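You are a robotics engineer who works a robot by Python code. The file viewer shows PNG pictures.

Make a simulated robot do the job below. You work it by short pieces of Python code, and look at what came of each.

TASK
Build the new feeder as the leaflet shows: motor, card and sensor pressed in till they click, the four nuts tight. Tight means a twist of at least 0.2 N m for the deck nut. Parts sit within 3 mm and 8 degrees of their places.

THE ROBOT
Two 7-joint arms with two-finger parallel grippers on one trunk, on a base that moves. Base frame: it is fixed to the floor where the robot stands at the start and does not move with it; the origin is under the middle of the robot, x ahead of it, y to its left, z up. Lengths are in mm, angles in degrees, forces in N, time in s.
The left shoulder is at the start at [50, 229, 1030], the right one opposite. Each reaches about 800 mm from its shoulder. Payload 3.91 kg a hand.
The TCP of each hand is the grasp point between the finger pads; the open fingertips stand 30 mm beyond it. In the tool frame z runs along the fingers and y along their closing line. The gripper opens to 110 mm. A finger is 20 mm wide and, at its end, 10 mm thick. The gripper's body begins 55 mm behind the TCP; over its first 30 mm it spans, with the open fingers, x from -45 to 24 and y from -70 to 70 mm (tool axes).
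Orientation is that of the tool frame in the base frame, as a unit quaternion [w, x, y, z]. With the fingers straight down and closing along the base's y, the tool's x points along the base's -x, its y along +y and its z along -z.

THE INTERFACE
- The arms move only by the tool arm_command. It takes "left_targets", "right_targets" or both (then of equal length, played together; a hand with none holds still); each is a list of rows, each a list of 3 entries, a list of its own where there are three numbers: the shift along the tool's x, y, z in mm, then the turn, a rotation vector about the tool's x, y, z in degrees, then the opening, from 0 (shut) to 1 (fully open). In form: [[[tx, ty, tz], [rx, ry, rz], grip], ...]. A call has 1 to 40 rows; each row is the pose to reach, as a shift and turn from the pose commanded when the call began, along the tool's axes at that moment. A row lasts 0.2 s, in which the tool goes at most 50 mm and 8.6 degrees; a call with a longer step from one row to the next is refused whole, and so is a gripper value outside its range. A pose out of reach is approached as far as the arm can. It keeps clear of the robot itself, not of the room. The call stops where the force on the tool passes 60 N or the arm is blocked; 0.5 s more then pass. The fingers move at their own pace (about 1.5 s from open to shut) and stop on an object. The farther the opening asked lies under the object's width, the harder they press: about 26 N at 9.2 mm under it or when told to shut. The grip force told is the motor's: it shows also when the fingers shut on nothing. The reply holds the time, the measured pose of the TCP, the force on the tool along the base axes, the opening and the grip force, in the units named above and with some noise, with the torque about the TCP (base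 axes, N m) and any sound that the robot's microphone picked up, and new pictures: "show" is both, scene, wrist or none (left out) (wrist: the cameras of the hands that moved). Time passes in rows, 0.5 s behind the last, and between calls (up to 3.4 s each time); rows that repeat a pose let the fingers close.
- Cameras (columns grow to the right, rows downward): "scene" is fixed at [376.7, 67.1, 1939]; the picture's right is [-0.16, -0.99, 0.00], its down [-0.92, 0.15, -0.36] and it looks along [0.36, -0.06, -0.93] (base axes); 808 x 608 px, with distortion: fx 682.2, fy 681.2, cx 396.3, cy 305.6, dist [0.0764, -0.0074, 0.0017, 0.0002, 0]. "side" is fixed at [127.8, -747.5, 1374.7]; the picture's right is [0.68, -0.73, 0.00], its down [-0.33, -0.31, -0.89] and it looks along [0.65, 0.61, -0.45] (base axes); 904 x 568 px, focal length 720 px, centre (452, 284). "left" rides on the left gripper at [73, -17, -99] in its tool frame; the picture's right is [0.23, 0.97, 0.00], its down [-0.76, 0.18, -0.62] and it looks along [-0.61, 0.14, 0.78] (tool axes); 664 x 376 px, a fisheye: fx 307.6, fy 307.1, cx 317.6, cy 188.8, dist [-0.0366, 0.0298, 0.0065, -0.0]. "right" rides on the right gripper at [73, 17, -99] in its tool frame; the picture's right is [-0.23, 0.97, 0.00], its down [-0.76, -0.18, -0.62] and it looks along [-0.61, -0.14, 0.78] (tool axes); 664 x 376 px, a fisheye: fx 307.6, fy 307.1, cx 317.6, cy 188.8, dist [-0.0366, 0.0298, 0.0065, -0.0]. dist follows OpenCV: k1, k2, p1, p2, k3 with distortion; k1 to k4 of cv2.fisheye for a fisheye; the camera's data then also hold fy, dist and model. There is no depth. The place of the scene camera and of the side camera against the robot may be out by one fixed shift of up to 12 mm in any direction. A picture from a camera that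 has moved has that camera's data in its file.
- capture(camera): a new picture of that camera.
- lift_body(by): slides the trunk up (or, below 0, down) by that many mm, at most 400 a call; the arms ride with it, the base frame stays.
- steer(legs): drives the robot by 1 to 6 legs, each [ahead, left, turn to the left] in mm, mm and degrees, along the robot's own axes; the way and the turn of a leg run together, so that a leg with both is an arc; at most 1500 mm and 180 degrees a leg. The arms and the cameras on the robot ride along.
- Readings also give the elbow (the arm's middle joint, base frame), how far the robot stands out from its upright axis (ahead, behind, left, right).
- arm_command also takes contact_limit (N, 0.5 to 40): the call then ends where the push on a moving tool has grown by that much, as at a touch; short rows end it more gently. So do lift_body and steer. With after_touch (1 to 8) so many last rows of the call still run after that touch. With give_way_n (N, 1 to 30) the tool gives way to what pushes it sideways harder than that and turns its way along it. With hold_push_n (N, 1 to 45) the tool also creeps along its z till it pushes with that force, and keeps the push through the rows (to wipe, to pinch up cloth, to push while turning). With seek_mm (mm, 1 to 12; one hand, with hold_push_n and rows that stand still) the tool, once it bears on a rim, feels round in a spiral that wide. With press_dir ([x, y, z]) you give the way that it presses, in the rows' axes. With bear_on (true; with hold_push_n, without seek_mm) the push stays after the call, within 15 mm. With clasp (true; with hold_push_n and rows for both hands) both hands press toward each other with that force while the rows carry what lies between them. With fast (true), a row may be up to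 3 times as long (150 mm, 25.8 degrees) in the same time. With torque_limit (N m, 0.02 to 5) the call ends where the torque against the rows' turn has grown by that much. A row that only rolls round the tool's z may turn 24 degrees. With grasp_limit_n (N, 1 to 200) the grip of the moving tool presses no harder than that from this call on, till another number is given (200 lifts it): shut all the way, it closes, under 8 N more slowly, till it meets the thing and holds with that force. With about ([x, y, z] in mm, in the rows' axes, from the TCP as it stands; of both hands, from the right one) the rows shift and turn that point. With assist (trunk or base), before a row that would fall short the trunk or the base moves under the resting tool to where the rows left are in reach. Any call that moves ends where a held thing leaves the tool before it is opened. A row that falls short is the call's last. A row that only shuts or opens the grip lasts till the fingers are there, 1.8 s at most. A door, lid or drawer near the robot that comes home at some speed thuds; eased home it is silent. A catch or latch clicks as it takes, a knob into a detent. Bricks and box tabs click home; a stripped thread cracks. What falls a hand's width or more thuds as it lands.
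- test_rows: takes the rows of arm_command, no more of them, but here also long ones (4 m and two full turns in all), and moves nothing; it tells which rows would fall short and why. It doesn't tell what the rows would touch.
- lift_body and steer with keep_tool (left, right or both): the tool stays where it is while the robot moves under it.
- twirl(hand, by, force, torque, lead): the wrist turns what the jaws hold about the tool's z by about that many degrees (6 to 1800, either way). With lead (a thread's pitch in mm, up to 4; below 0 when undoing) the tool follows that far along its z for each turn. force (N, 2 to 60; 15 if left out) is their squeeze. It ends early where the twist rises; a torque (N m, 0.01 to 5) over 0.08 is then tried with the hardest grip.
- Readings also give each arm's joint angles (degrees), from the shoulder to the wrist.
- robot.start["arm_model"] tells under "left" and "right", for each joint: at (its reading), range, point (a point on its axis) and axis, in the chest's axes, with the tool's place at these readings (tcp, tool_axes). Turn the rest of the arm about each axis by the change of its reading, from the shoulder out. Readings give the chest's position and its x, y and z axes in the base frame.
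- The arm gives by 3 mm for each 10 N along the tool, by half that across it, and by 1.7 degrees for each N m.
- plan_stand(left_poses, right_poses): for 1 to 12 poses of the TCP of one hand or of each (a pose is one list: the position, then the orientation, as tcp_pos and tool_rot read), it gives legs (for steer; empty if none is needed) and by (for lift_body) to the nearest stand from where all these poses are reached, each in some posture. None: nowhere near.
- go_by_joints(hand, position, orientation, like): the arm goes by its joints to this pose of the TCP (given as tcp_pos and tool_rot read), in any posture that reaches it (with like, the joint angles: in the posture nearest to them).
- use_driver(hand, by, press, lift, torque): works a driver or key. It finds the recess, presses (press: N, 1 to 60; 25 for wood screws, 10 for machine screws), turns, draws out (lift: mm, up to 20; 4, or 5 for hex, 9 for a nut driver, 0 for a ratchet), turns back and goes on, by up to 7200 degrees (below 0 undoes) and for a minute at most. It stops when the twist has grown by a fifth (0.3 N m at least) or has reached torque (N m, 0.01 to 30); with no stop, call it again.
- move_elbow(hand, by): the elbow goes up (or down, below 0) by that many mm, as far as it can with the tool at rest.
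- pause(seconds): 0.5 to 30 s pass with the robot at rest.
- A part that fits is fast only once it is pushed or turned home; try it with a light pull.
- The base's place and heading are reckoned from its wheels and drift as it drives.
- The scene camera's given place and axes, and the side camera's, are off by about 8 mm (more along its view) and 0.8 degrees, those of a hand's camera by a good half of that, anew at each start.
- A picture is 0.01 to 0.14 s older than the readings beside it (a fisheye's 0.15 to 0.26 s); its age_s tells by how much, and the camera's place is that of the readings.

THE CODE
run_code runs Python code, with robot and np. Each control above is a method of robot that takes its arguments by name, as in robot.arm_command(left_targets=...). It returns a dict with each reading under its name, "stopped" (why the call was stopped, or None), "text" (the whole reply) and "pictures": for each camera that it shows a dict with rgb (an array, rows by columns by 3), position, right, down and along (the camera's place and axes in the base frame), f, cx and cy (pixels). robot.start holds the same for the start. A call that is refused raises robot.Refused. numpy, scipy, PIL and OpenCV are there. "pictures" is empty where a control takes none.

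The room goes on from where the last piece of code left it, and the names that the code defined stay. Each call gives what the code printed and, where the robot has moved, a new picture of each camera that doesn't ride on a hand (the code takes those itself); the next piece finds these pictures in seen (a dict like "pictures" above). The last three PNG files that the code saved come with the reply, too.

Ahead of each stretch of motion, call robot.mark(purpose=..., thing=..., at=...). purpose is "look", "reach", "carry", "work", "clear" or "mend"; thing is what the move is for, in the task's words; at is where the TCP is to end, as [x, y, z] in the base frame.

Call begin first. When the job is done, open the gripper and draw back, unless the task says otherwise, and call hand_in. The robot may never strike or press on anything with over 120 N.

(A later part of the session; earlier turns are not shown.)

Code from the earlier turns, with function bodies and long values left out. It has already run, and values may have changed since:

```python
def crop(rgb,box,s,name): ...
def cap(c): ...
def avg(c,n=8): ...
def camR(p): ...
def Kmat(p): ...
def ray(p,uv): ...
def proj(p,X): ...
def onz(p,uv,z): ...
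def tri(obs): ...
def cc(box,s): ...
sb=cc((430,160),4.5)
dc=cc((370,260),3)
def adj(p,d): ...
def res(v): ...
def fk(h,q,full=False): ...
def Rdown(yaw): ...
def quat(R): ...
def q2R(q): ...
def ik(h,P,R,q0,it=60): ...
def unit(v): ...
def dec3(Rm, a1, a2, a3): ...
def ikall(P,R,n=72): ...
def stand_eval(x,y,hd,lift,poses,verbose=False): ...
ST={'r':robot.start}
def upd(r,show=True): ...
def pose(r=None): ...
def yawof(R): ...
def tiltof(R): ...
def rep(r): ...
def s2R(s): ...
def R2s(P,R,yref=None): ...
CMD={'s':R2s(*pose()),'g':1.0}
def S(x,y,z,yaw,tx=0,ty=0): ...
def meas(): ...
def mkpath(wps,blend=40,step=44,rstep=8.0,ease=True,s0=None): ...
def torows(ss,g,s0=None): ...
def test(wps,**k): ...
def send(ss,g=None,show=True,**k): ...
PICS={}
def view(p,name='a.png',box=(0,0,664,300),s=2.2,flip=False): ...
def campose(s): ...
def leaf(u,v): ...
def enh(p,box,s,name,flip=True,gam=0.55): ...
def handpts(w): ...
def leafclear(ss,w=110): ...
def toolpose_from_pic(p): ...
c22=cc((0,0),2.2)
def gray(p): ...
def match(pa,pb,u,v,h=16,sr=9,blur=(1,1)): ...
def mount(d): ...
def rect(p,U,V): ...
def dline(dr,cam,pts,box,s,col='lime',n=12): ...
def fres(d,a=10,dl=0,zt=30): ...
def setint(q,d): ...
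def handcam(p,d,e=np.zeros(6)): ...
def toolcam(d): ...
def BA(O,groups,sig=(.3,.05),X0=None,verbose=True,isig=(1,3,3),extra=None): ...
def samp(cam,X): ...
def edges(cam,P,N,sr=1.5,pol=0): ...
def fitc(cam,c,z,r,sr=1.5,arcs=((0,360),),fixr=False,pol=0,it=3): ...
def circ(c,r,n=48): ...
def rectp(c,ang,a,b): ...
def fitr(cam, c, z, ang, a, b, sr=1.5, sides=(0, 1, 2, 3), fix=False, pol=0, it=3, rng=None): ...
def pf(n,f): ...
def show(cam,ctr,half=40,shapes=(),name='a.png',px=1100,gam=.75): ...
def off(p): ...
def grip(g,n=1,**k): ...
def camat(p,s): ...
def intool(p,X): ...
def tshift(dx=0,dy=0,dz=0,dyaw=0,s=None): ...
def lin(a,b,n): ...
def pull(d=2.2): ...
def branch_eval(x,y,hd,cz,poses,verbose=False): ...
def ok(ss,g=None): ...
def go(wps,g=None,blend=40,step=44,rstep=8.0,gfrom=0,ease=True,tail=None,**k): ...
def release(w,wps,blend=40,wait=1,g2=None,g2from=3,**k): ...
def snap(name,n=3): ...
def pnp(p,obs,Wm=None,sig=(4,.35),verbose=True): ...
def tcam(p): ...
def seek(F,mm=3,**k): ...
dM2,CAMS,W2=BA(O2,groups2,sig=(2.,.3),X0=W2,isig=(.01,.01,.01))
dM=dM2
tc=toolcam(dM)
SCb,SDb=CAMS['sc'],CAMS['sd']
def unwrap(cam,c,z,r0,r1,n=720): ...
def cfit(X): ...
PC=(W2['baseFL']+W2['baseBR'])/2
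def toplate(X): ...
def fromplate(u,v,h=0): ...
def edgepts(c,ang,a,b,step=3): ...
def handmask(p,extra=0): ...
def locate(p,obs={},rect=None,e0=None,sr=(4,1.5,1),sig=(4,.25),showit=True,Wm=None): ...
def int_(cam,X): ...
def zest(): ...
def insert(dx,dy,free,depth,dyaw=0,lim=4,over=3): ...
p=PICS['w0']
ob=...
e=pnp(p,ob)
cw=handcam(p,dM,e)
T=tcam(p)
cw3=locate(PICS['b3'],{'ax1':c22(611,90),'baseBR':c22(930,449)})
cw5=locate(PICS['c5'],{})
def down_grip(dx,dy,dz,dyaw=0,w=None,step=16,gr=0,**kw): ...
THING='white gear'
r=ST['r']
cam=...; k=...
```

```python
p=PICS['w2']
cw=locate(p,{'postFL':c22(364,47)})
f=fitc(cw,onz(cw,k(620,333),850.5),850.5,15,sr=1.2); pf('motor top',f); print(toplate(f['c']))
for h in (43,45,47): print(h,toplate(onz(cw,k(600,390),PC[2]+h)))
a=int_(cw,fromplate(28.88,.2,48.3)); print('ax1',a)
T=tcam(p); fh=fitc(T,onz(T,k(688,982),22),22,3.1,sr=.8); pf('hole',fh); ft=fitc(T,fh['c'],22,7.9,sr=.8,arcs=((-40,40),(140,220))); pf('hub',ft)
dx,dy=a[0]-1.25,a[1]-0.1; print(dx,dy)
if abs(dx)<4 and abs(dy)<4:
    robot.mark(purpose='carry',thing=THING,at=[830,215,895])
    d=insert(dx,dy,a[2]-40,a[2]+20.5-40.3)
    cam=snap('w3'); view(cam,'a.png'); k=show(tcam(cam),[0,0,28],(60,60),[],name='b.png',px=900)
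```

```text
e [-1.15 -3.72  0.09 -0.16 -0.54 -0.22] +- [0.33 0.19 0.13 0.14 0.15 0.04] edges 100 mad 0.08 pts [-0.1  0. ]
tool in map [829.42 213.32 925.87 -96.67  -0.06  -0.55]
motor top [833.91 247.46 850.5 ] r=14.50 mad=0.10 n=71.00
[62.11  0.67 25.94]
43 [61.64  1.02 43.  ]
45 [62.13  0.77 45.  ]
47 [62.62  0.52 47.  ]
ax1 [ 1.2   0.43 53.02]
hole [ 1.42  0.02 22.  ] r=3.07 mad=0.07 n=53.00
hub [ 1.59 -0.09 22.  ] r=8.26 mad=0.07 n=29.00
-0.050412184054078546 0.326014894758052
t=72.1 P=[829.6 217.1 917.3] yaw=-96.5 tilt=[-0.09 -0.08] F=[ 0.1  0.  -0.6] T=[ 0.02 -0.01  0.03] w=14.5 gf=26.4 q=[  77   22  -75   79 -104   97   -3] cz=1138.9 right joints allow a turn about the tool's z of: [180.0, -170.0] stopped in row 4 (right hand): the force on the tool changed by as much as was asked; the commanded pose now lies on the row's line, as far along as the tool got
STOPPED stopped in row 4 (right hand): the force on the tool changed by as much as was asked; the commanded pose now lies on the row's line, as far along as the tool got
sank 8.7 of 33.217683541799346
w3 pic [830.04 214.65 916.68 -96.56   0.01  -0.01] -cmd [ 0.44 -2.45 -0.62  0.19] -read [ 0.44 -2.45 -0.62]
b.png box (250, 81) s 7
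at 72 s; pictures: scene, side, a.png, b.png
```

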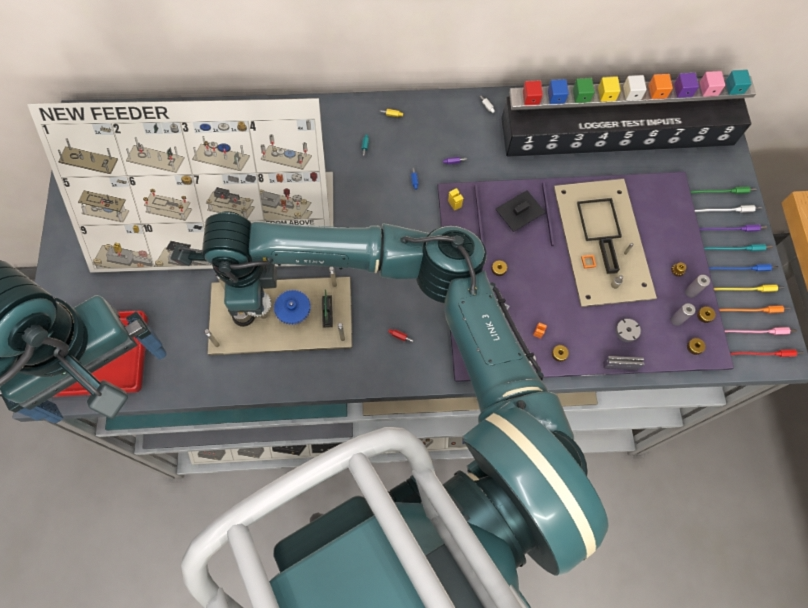

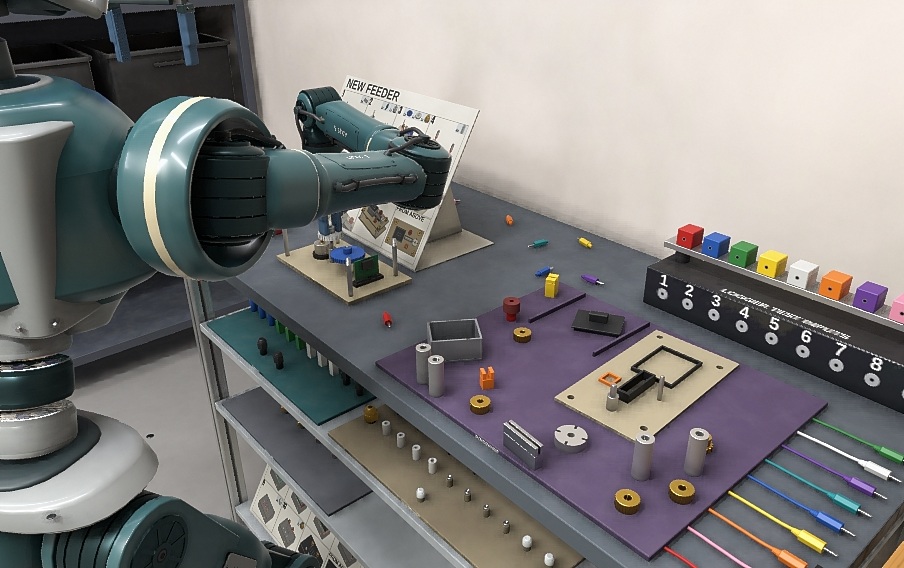

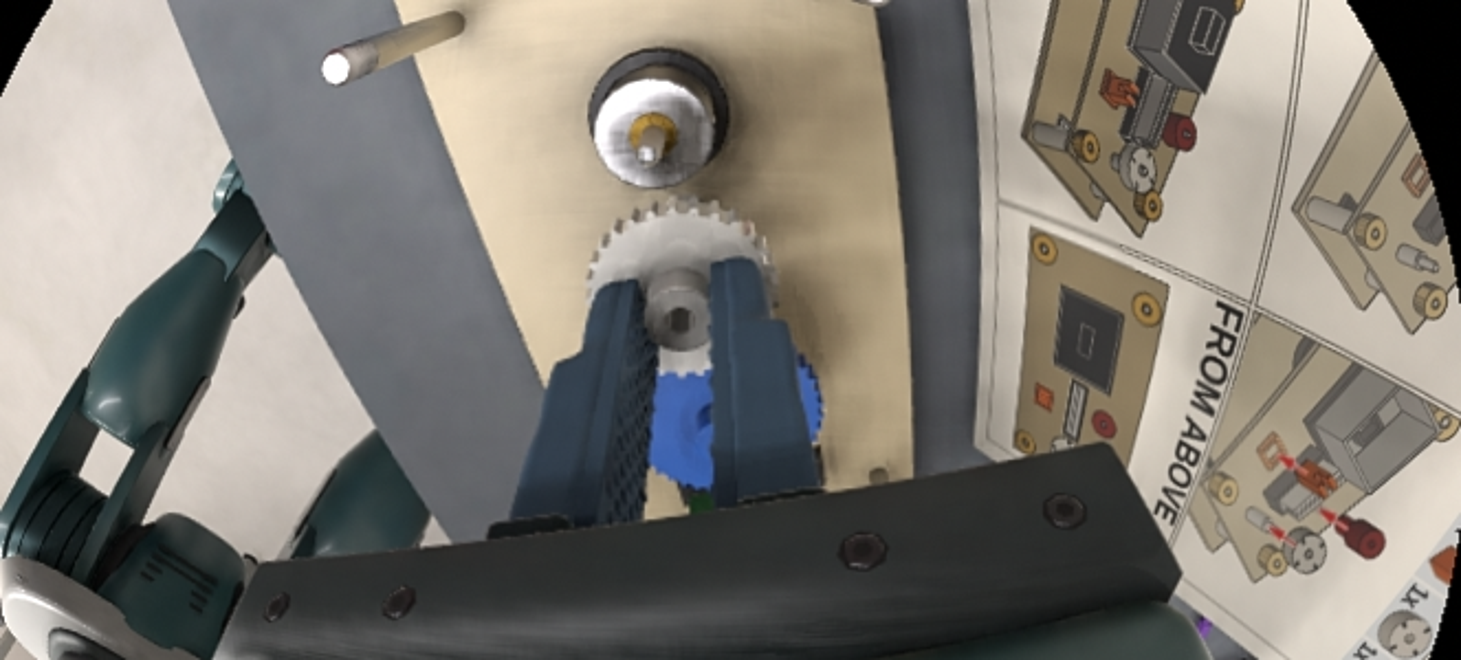

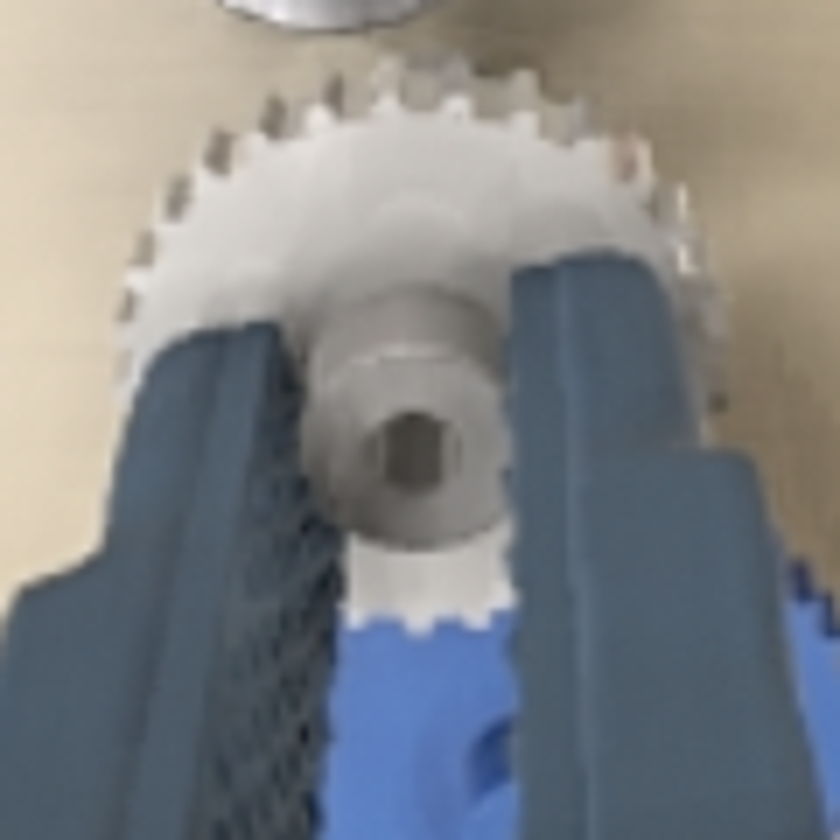

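```python
W2['mshaft']=fromplate(62.4,.5,45.3)
p=PICS['w3']
cw=locate(p,{'postFL':c22(336,68)})
f=fitc(cw,onz(cw,c22(654,133),850.5),850.5,14.5,sr=1.2); pf('motor top',f); print(toplate(f['c']))
a=int_(cw,fromplate(28.88,.2,48.3)); print('ax1',a)
cw=locate(p,{'postFL':c22(336,68)},sig=(4,.08)); a=int_(cw,fromplate(28.88,.2,48.3)); print('ax1',a)
```

```text
e [ 1.04  0.36 -2.75  0.05 -0.37 -0.09] +- [0.28 0.16 0.12 0.13 0.14 0.04] edges 97 mad 0.07 pts [-0.1  0. ]
tool in map [831.08 215.01 913.92 -96.65   0.07  -0.38]
motor top [833.98 247.73 850.5 ] r=14.45 mad=0.08 n=61.00
[62.39  0.63 25.94]
ax1 [-0.75 -0.79 41.06]
e [ 1.62  0.14 -2.86  0.03 -0.04 -0.09] +- [0.18 0.18 0.12 0.08 0.09 0.04] edges 97 mad 0.07 pts [-1.   0.1]
tool in map [831.66 214.79 913.82 -96.65   0.05  -0.06]
ax1 [-0.56 -1.16 40.95]
at 72 s; pictures: none, as the robot has not moved
```

```python
def mkpath(wps,blend=40,step=44,rstep=8.0,ease=True,s0=None):
    pts=[CMD['s'] if s0 is None else s0]+[np.array(w,float) for w in wps]
    def dist(a,b): return max(np.linalg.norm((b-a)[:3])/step,np.linalg.norm((b-a)[3:])/rstep)
    dense=[pts[0]]; bl=blend if np.ndim(blend) else [blend]*len(pts)
    for i in range(1,len(pts)-1):
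        a,b,c=pts[i-1:i+2]
        fa=min(.5 if i>1 else .9,bl[i-1]/max(np.linalg.norm((b-a)[:3]),1e-6)); fc=min(.5 if i<len(pts)-2 else .9,bl[i-1]/max(np.linalg.norm((c-b)[:3]),1e-6))
        p0=b+(a-b)*fa; p2=b+(c-b)*fc
        for t in np.linspace(0,1,15): dense.append((1-t)**2*p0+2*t*(1-t)*b+t*t*p2)
    dense.append(pts[-1]); dense=np.array(dense)
    L=np.r_[0,np.cumsum([dist(a,b)+1e-9 for a,b in zip(dense[:-1],dense[1:])])]; T=L[-1]
    n=2
    while True:
        v=np.minimum((np.arange(n)+.6)/2.2,1)
        out=[.005,.07,.25,.5,.8] if ease is True else [.2,.55,.9]
        for i,o in enumerate(out[:n]): v[n-1-i]=min(v[n-1-i],o)
        if v.sum()>=T: break
        n+=1
    u=np.cumsum(v)/v.sum()*T
    return np.array([np.interp(u,L,dense[:,k]) for k in range(6)]).T
robot.mark(purpose='mend',thing=THING,at=[829,215,895])
d=insert(-1.95,-.9,0,21.5)
cam=snap('w4'); view(cam,'a.png'); k=show(tcam(cam),[0,0,28],(60,60),[],name='b.png',px=900)
```

```text
t=74.6 P=[830.5 214.8 896.6] yaw=-96.5 tilt=[-0.01 -0.16] F=[2.6 2.9 1. ] T=[0.07 0.   0.01] w=14.5 gf=26.2 q=[  75   22  -76   79 -105   95   -3] cz=1138.9 right joints allow a turn about the tool's z of: [180.0, -170.0] stopped in row 9 (right hand): the force on the tool changed by as much as was asked; the commanded pose now lies on the row's line, as far along as the tool got
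STOPPED stopped in row 9 (right hand): the force on the tool changed by as much as was asked; the commanded pose now lies on the row's line, as far along as the tool got
sank 20.7 of 21.5
w4 pic [829.03 214.82 895.04 -96.55  -0.06  -0.06] -cmd [-1.47  0.02 -1.56  0.2 ] -read [-1.47  0.02 -1.56]
b.png box (250, 81) s 7
at 75 s; pictures: scene, side, a.png, b.png
```

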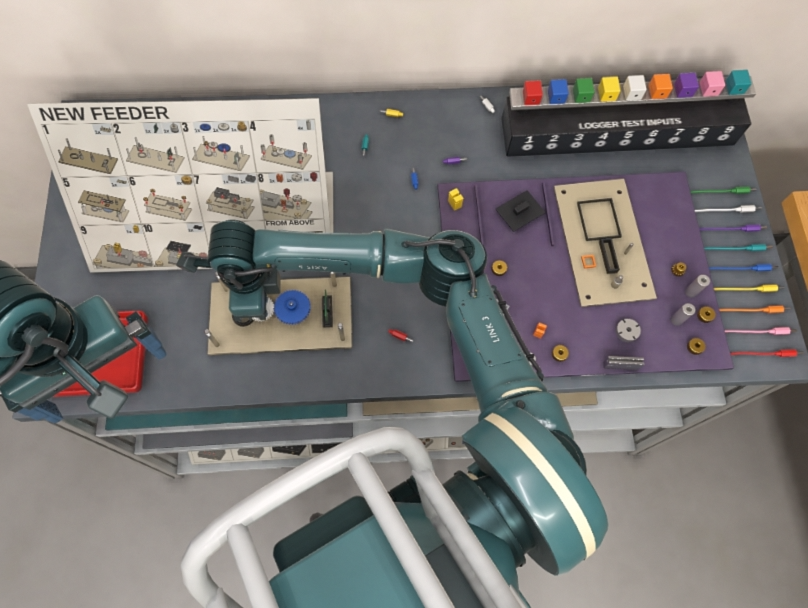

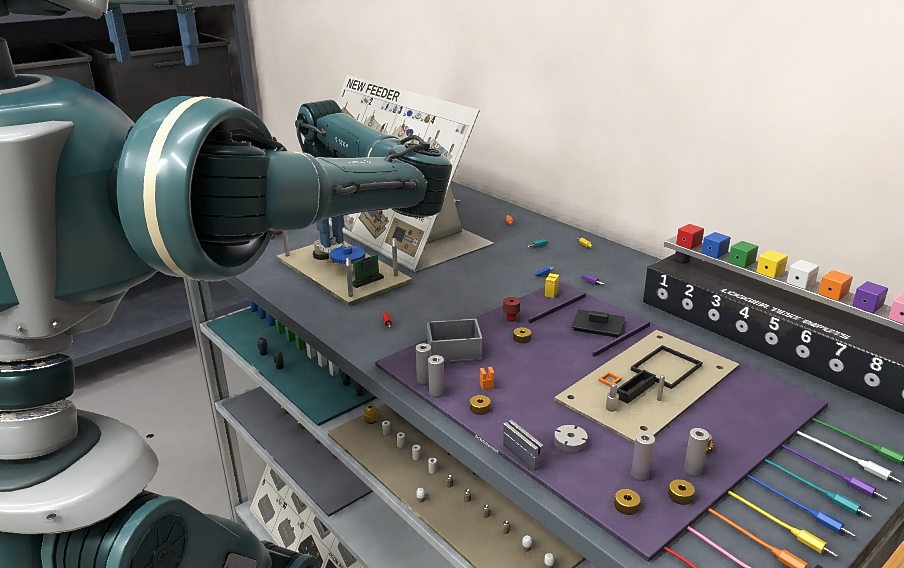

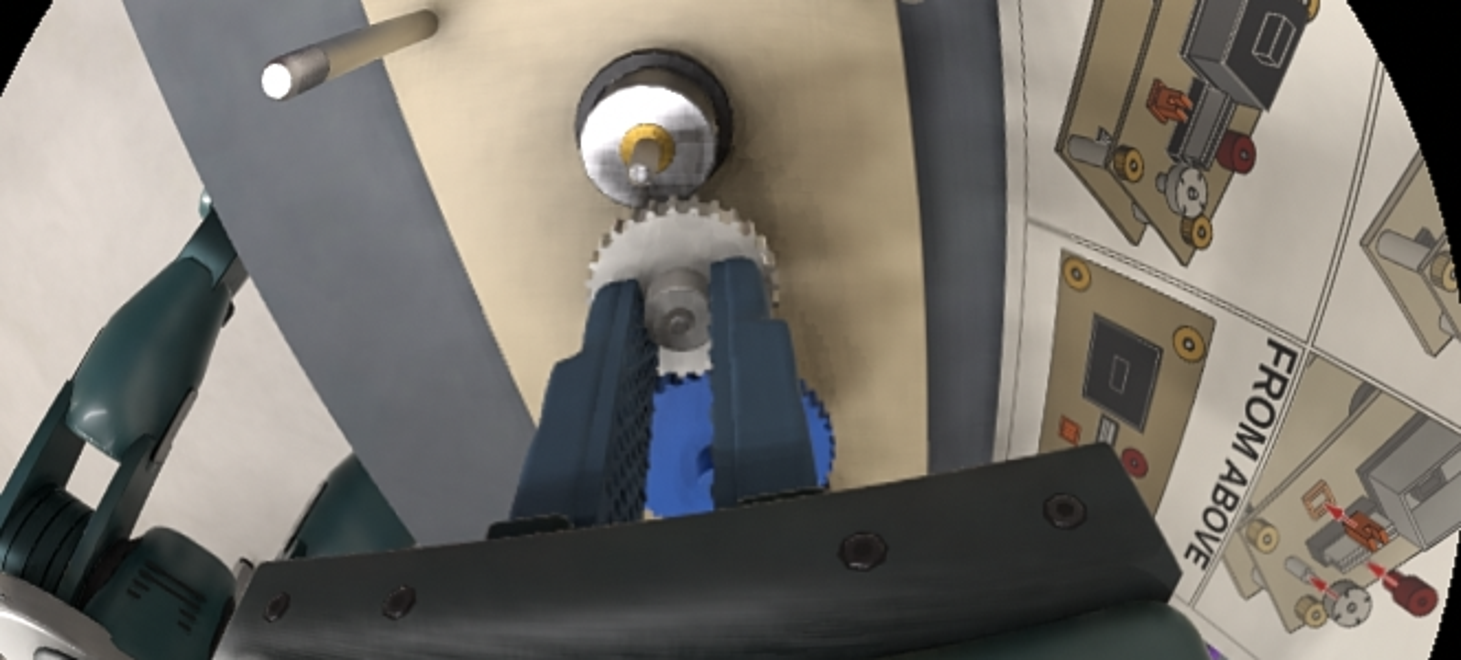

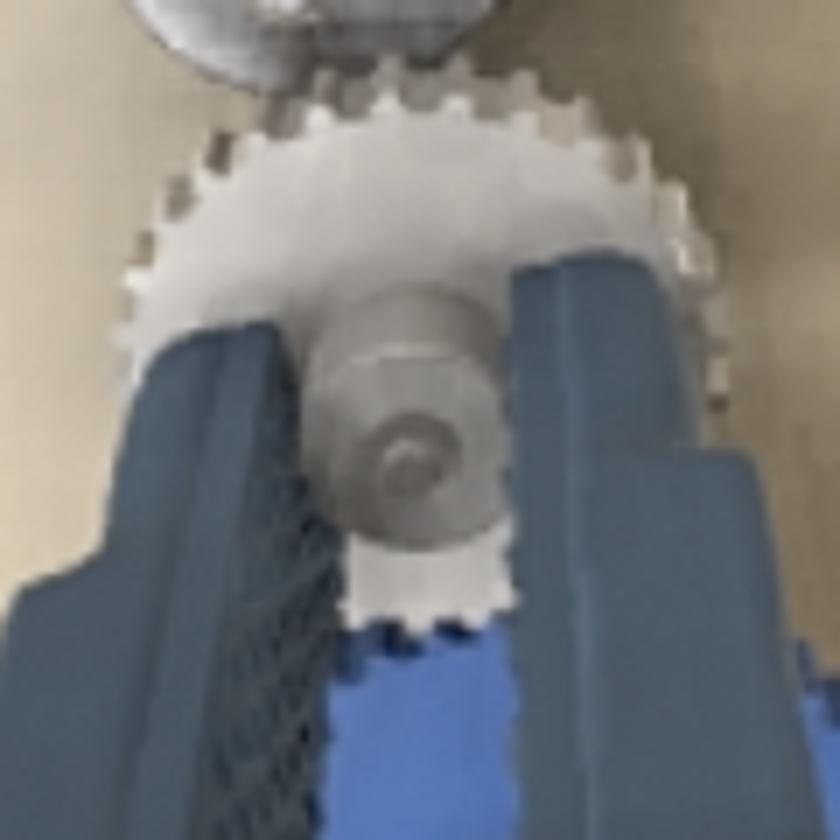

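```python
def leave(w,up,t,mid=None,g2=None,thing=None,hover=25,g2from=6,blend=None):
    global THING
    c=CMD['s']; robot.mark(purpose='clear',thing=THING,at=(c[:3]+[0,0,up]).tolist())
    THING=thing; robot.mark(purpose='reach',thing=THING,at=t[:3].tolist())
    zt=max(c[2]+up,t[2]+hover)
    wp=[c+[0,0,up,0,0,0]]+([mid] if mid is not None else [])+[t+[0,0,hover,0,0,0],t]
    return release(w,wp,blend=blend or ([min(25,up*.45)]+([150] if mid is not None else [])+[hover]),g2=g2,g2from=g2from)
t=S(795,-508,900,-135)
leave(28,52,t,S(870,-150,950,-110),thing='brass pinion',hover=30)
cam=snap('p0'); view(cam,'a.png'); k=show(cam,[795,-508,838],(35,35),[],name='b.png',px=1000)
```

```text
t=79.8 P=[ 794.2 -509.6  901.7] yaw=-135.1 tilt=[-0.27 -0.24] F=[0.9 0.5 1.4] T=[0.   0.02 0.  ] w=28.0 gf=0.1 q=[ 65 110 -87  71 -75  73 -60] cz=1137.6 right joints allow a turn about the tool's z of: [230.0, -110.0]
p0 pic [ 794.39 -510.22  901.37 -134.97   -0.32    0.31] -cmd [-0.61 -2.22  1.37  0.03] -read [ 0.19 -0.62 -0.33]
b.png box (274, 73) s 14
at 80 s; pictures: scene, side, a.png, b.png
```

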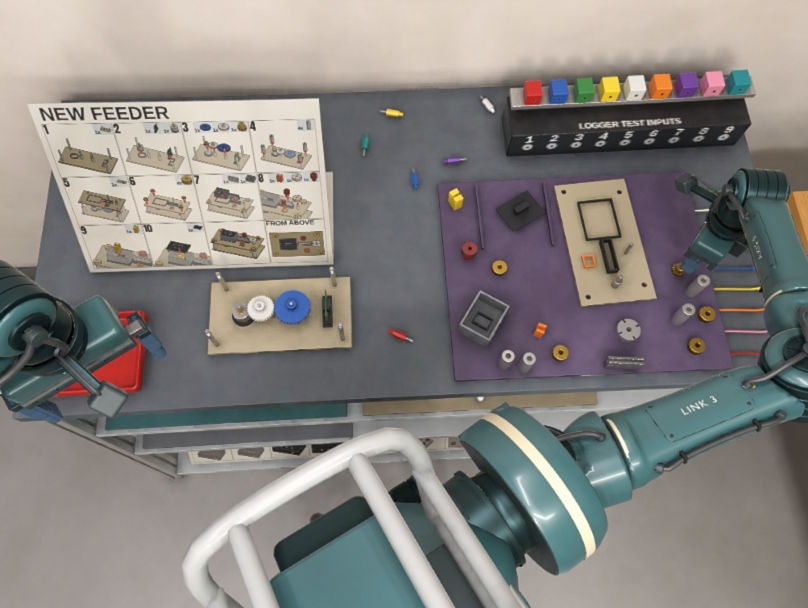

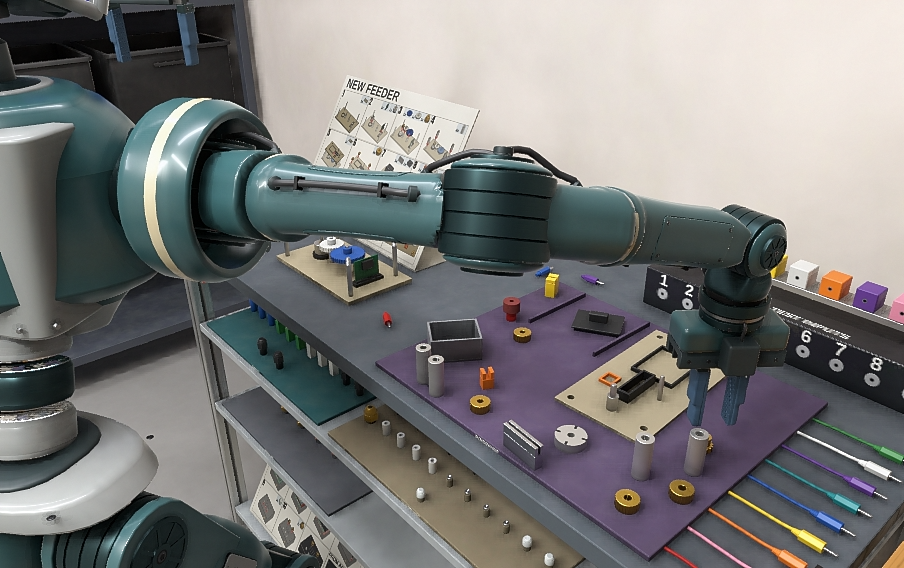

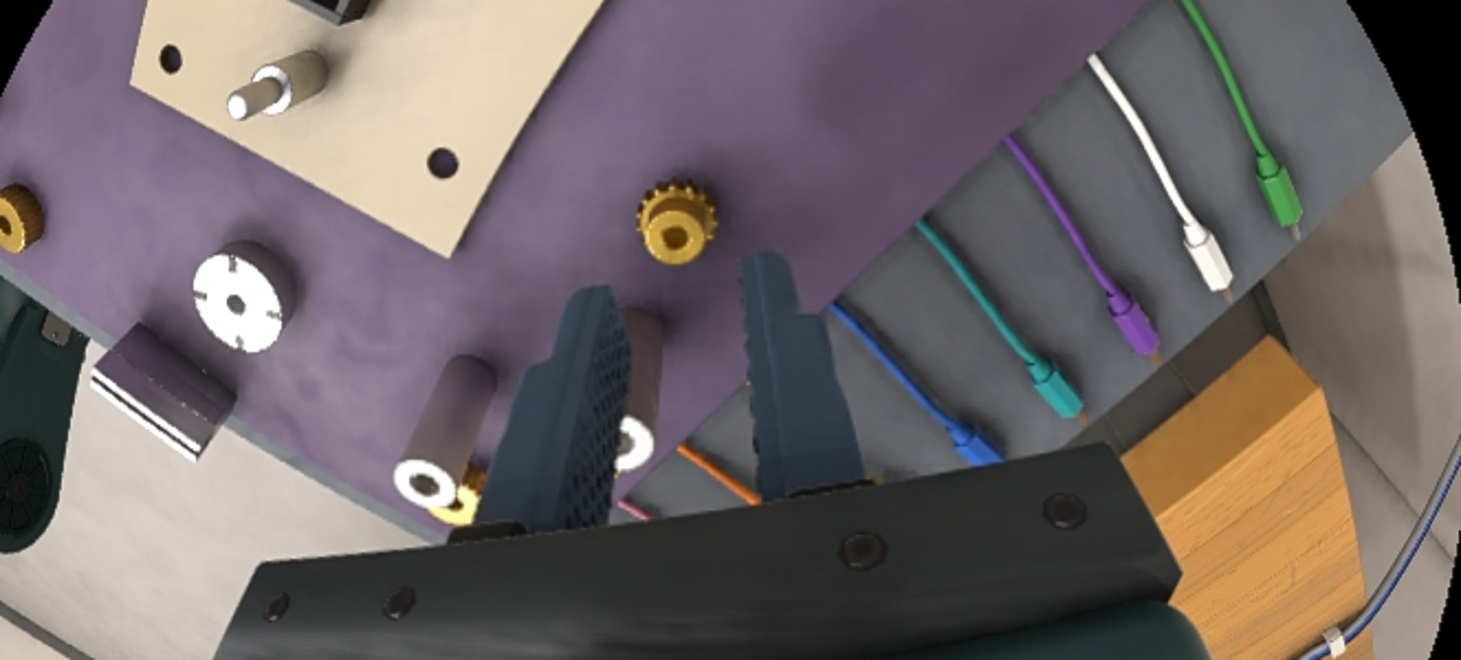

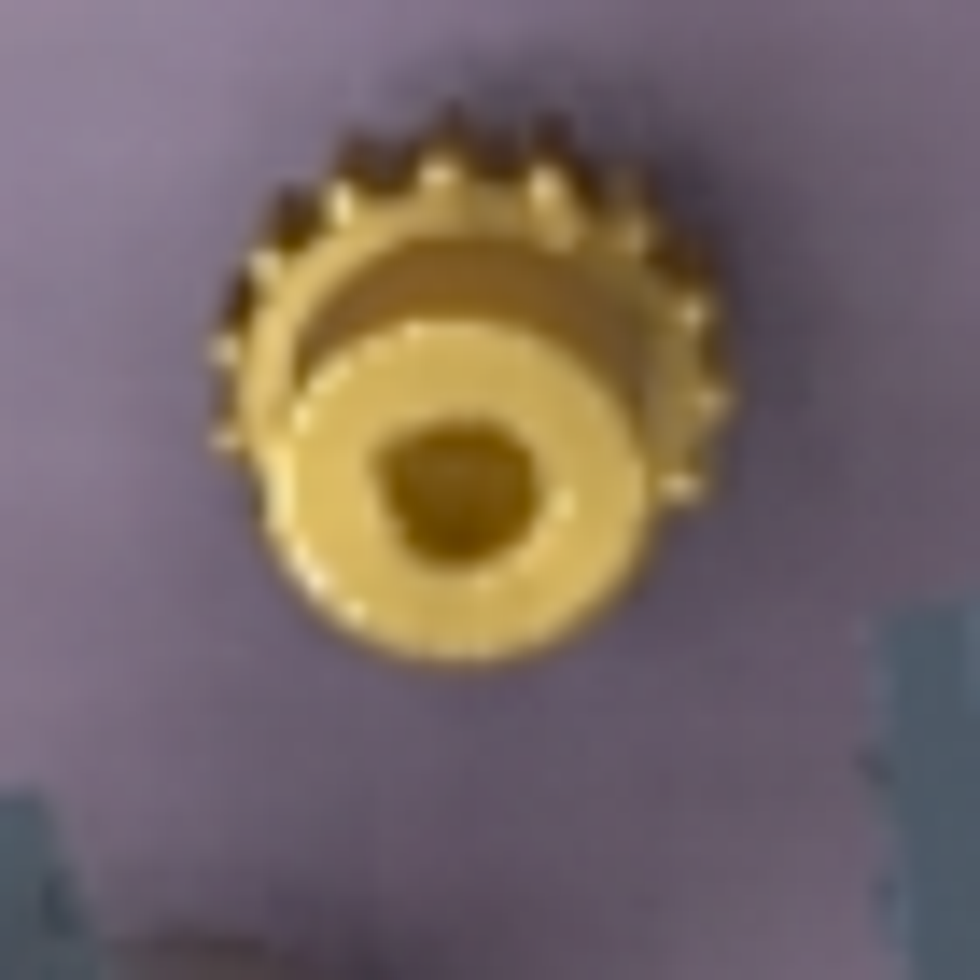

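```python
p=PICS['p0']; T=tcam(p)
for z in (55,57,59):
    ft=fitc(T,onz(T,k(460,492),z),z,7.9,sr=.8); pf('hub',ft)
z=57.5; ft=fitc(T,onz(T,k(460,492),z),z,7.9,sr=.8)
tt=onz(T,[k(*u) for u in [(215,440),(215,352),(262,262),(338,198),(436,168),(546,180),(640,232),(697,313),(715,402),(688,487)]],z+10)
cf=cfit(tt); ang=np.degrees(np.arctan2(tt[:,1]-cf[1],tt[:,0]-cf[0])); print(cf,ang,np.diff(ang))
per=np.polyfit(np.arange(10),ang,1); print(per)
cw=locate(PICS['w4'],{'postFL':c22(277,79)}); print('shaft',[toplate(onz(cw,c22(639,173),PC[2]+h)) for h in (44,46)])
Tw=tcam(PICS['w4']); kw=cc((250,81),7); tw=onz(Tw,[kw(*u) for u in [(316,110),(386,95),(458,97),(527,117)]],32); print('white teeth',np.degrees(np.arctan2(tw[:,1],tw[:,0]-1.4)))
```

```text
hub [ 6.66 -1.58 55.  ] r=7.50 mad=0.06 n=72.00
hub [ 5.82 -1.87 57.  ] r=7.59 mad=0.06 n=72.00
hub [ 4.97 -2.16 59.  ] r=7.69 mad=0.06 n=72.00
[ 5.58 -2.02 10.63] [-87.14 -64.91 -39.57 -15.71   7.7   32.52  57.05  80.8  103.5  126.22] [22.23 25.34 23.85 23.42 24.82 24.53 23.75 22.7  22.72]
[ 23.9  -87.52]
e [ 0.92 -2.11 -2.24  0.02 -0.44 -0.08] +- [0.23 0.13 0.11 0.12 0.14 0.05] edges 91 mad 0.06 pts [-0.1  0. ]
tool in map [829.95 212.71 892.81 -96.63  -0.04  -0.5 ]
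shaft [array([62.02,  0.79, 44.  ]), array([62.63,  0.47, 46.  ])]
white teeth [-5.18  7.33 19.76 32.38]
at 80 s; pictures: none, as the robot has not moved
```

```python
down_grip(5.2,-2.0,34)
cam=snap('p1'); k=show(tcam(cam),[0,0,28],(45,40),[],name='b.png',px=900)
r=ST['r']
if 12.5<r['right_grip_width']<17:
    c=CMD['s']; t=S(834.0,247.8,925,-96.75)
    robot.mark(purpose='carry',thing=THING,at=t[:3].tolist())
    go([c+[0,0,80,0,0,0],S(860,-100,955,-105),t+[-3,-25,30,0,0,0],t],blend=[25,150,25])
    cam=snap('p2'); view(cam,'a.png'); k=show(tcam(cam),[5,0,45],(60,60),[],name='c.png',px=1200)
```

```text
t=81.7 P=[ 795.9 -504.   868. ] yaw=-135.1 tilt=[-0.38 -0.28] F=[1.  0.3 0.5] T=[-0.03  0.02  0.  ] w=14.8 gf=25.4 q=[ 64 107 -92  70 -73  67 -60] cz=1137.6 right joints allow a turn about the tool's z of: [230.0, -110.0]
p1 pic [ 795.46 -504.22  866.6  -134.85   -0.24    0.21] -cmd [-1.81 -1.31  0.6   0.15] -read [-0.44 -0.22 -1.4 ]
b.png box (265, 101) s 10
t=86.8 P=[832.6 247.5 924.7] yaw=-96.6 tilt=[-0.24  0.09] F=[ 0.9 -0.3 -0.6] T=[-0.01  0.   -0.01] w=14.7 gf=25.8 q=[  77   16  -74   71 -106   98   -4] cz=1138.9 right joints allow a turn about the tool's z of: [180.0, -160.0]
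p2 pic [832.32 246.41 923.25 -96.81   0.11   0.17] -cmd [-1.68 -1.39 -1.75 -0.06] -read [-0.28 -1.09 -1.45]
c.png box (249, 57) s 10
at 87 s; pictures: scene, side, b.png, a.png, c.png
```

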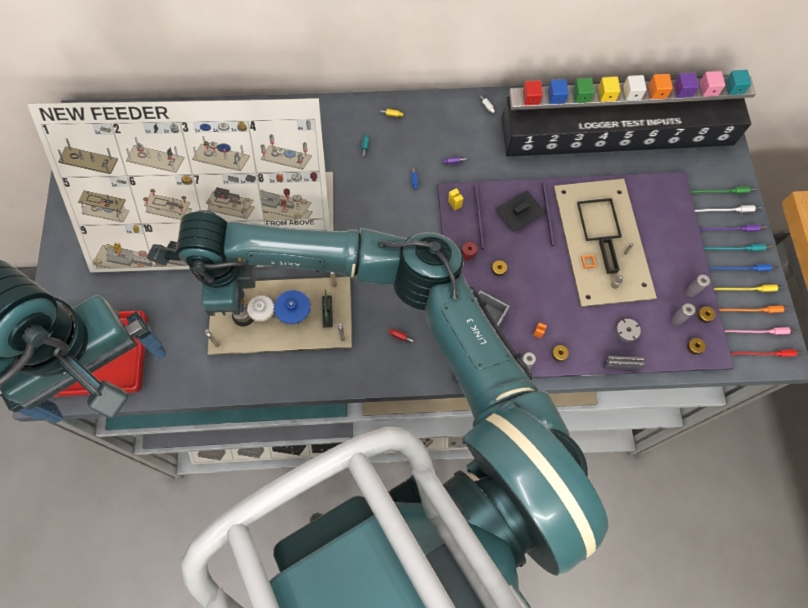

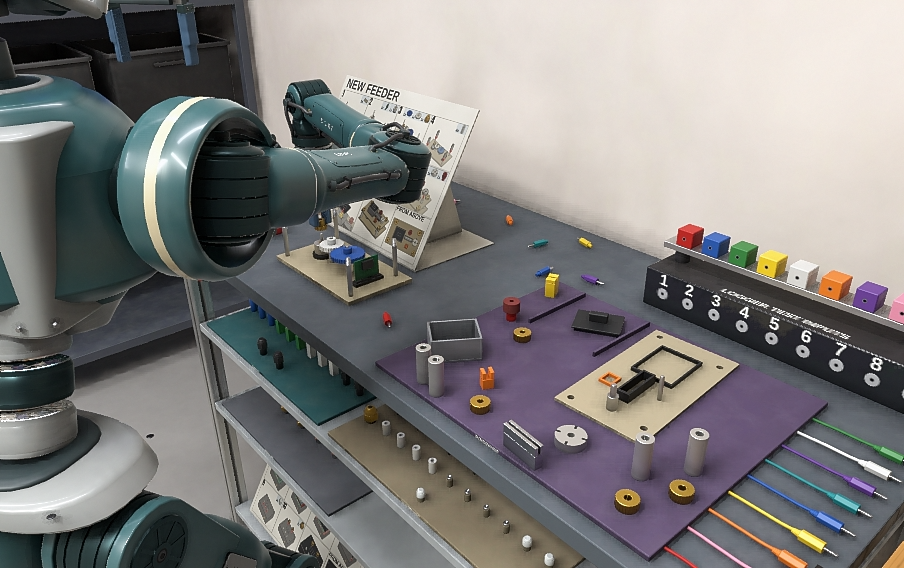

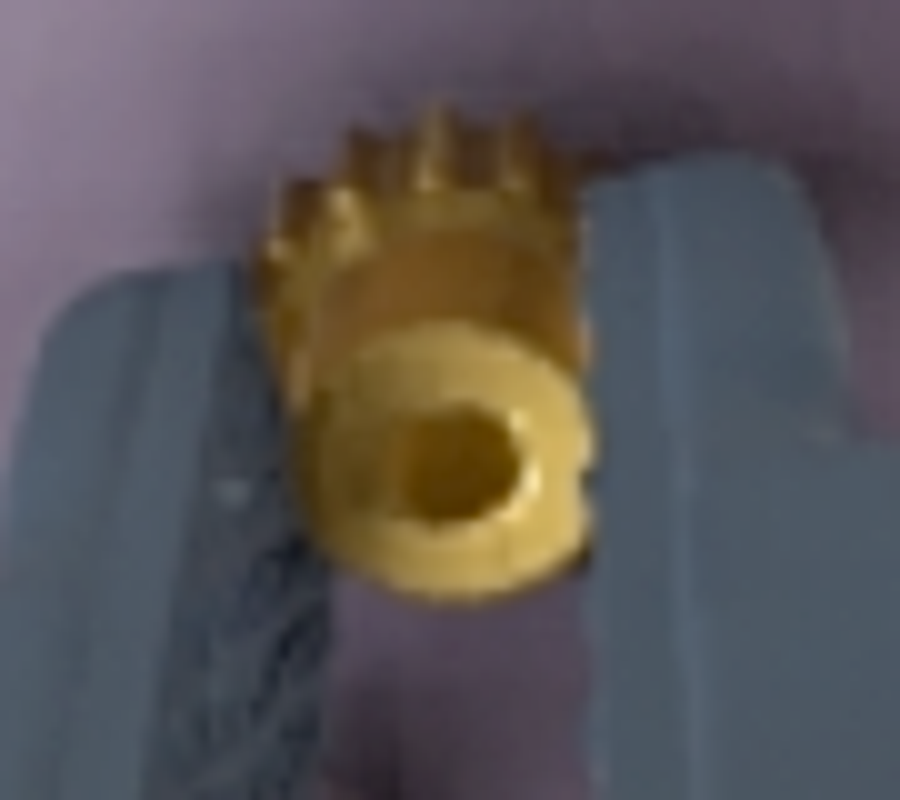

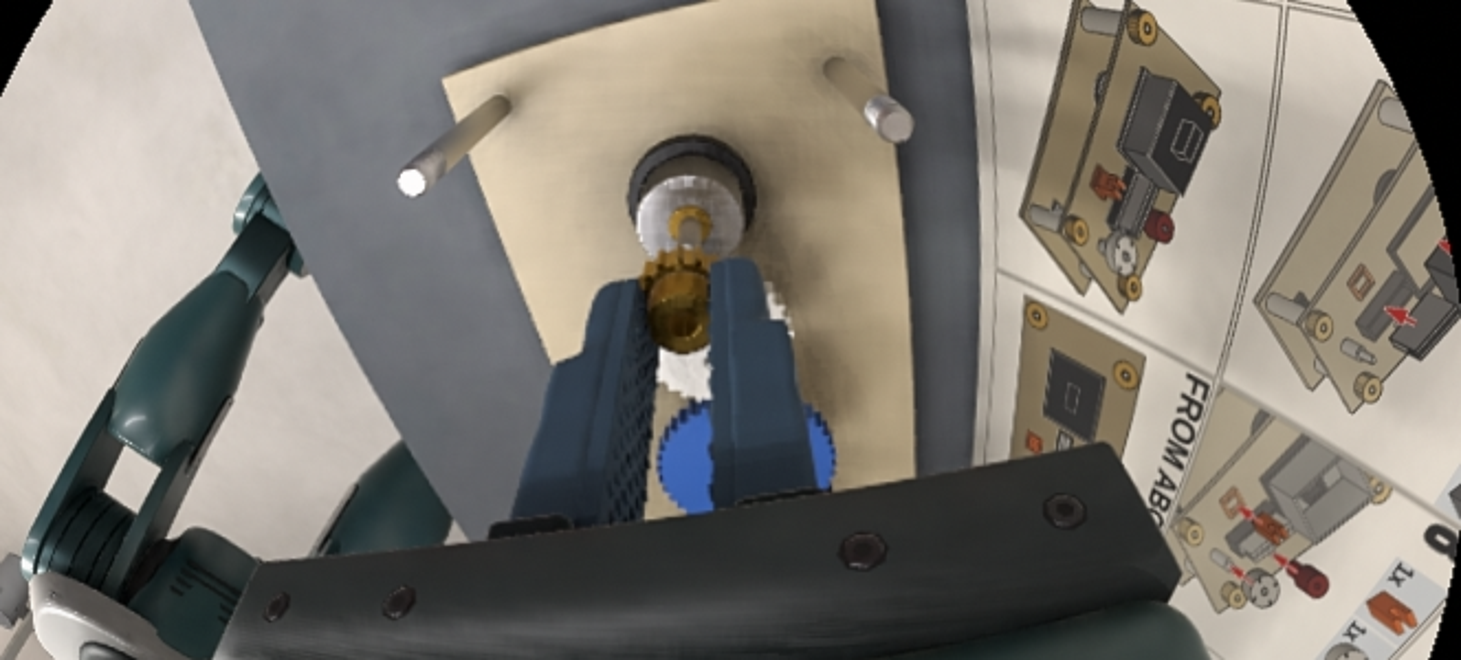

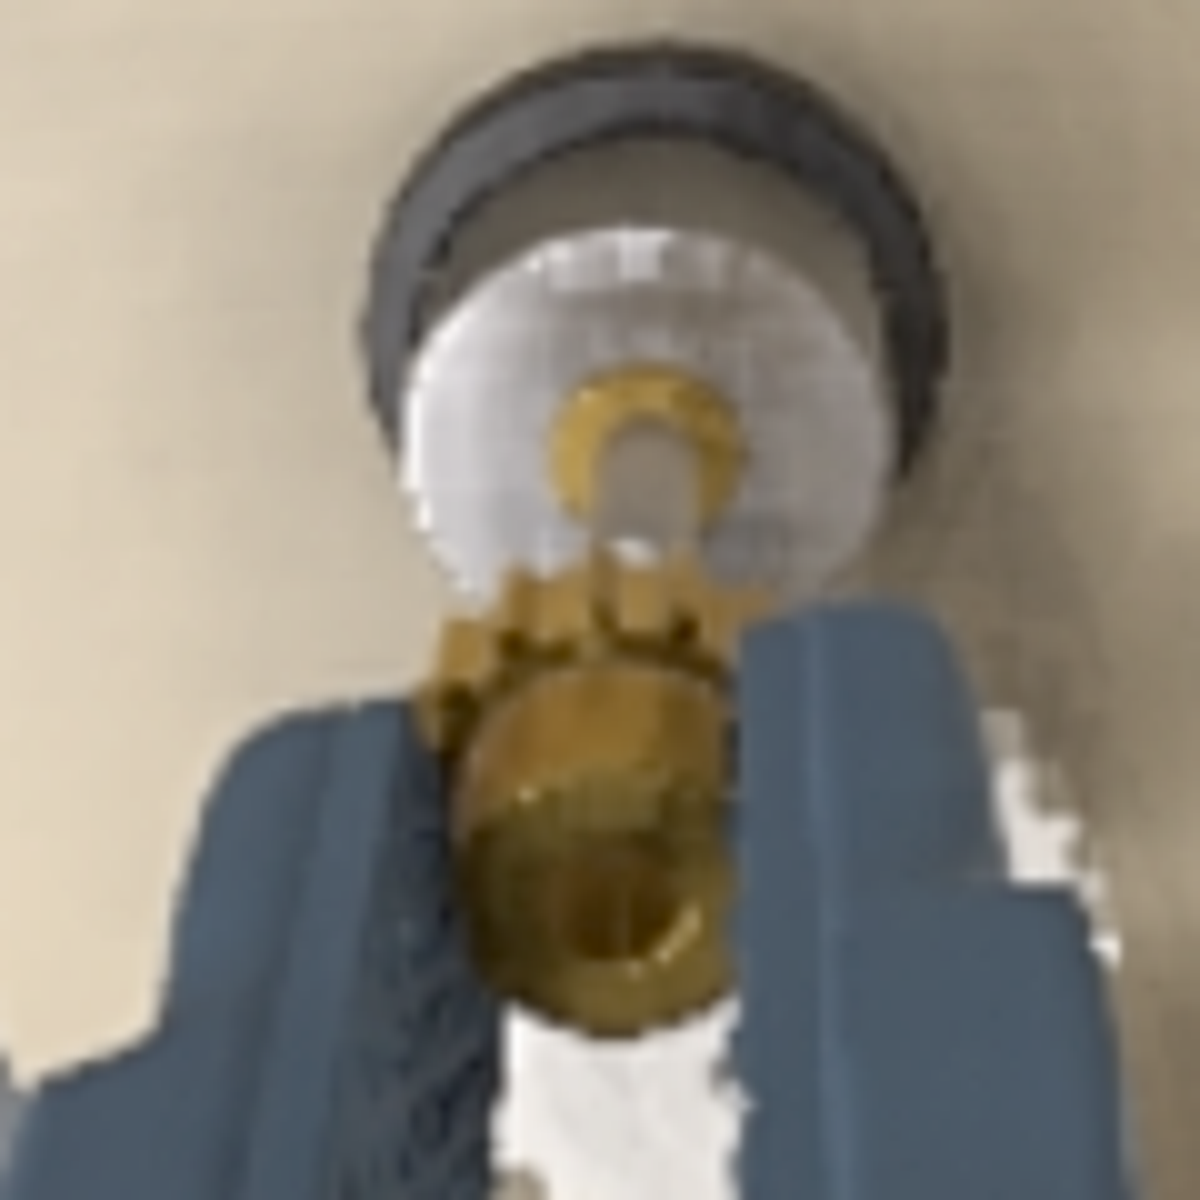

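```python
p=PICS['p2']
cw=locate(p,{'postFL':c22(411,181),'baseFL':c22(442,78)})
f=fitc(cw,onz(cw,k(648,452),850.5),850.5,14.5,sr=1.2,arcs=((-10,180),)); pf('motor top',f); print(toplate(f['c']))
print('BL',toplate(onz(cw,c22(894,124),PC[2]+69.4)))
a=int_(cw,fromplate(62.3,.55,45.3)); print('shaft',a)
T1=tcam(PICS['p1']); kb=cc((265,101),10)
for z in (21,23,25):
    ft=fitc(T1,onz(T1,kb(455,462),z),z,7.6,sr=.8,arcs=((-60,30),(140,230))); pf('hub',ft)
T=tcam(p); ft2=fitc(T,[0,0],23,7.6,sr=1,arcs=((140,230),),fixr=True); pf('hub now',ft2)
```

```text
e [ 0.33 -1.87 -1.    0.04 -0.29  0.  ] +- [0.28 0.15 0.12 0.1  0.14 0.04] edges 111 mad 0.07 pts [-0.1  0.  -0.4  0.5]
tool in map [832.65 244.54 922.25 -96.81   0.15  -0.12]
motor top [834.12 247.16 850.5 ] r=14.80 mad=0.10 n=37.00
[61.84  0.42 25.94]
BL [ 93.41 -49.65  69.4 ]
shaft [ 3.09  0.93 52.4 ]
hub [ 1.04  0.28 21.  ] r=7.52 mad=0.05 n=31.00
hub [-0.13 -0.06 23.  ] r=7.65 mad=0.05 n=31.00
hub [-1.3  -0.38 25.  ] r=7.76 mad=0.06 n=32.00
hub now [-0.31 -0.18 23.  ] r=7.60 mad=0.08 n=17.00
at 87 s; pictures: none, as the robot has not moved
```

```python
robot.mark(purpose='carry',thing=THING,at=[835,250,895])
d=insert(2.7,.9,12,29.7)
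cam=snap('p3'); view(cam,'a.png'); k=show(tcam(cam),[0,0,28],(50,50),[],name='b.png',px=1000)
```

```text
t=89.5 P=[834.  250.  897.1] yaw=-96.6 tilt=[-0.24  0.09] F=[ 0.8 -0.6  1.3] T=[0.   0.   0.03] w=14.7 gf=25.5 q=[  75   15  -75   70 -107   95   -5] cz=1138.9 right joints allow a turn about the tool's z of: [190.0, -160.0] stopped in row 10 (right hand): the force on the tool changed by as much as was asked; the commanded pose now lies on the row's line, as far along as the tool got
STOPPED stopped in row 10 (right hand): the force on the tool changed by as much as was asked; the commanded pose now lies on the row's line, as far along as the tool got
sank 27.9 of 29.7
p3 pic [832.29 248.27 896.38 -96.72   0.16   0.19] -cmd [-1.71 -1.73 -0.72  0.03] -read [-1.71 -1.73 -0.72]
b.png box (260, 91) s 10
at 89 s; pictures: scene, side, a.png, b.png
```

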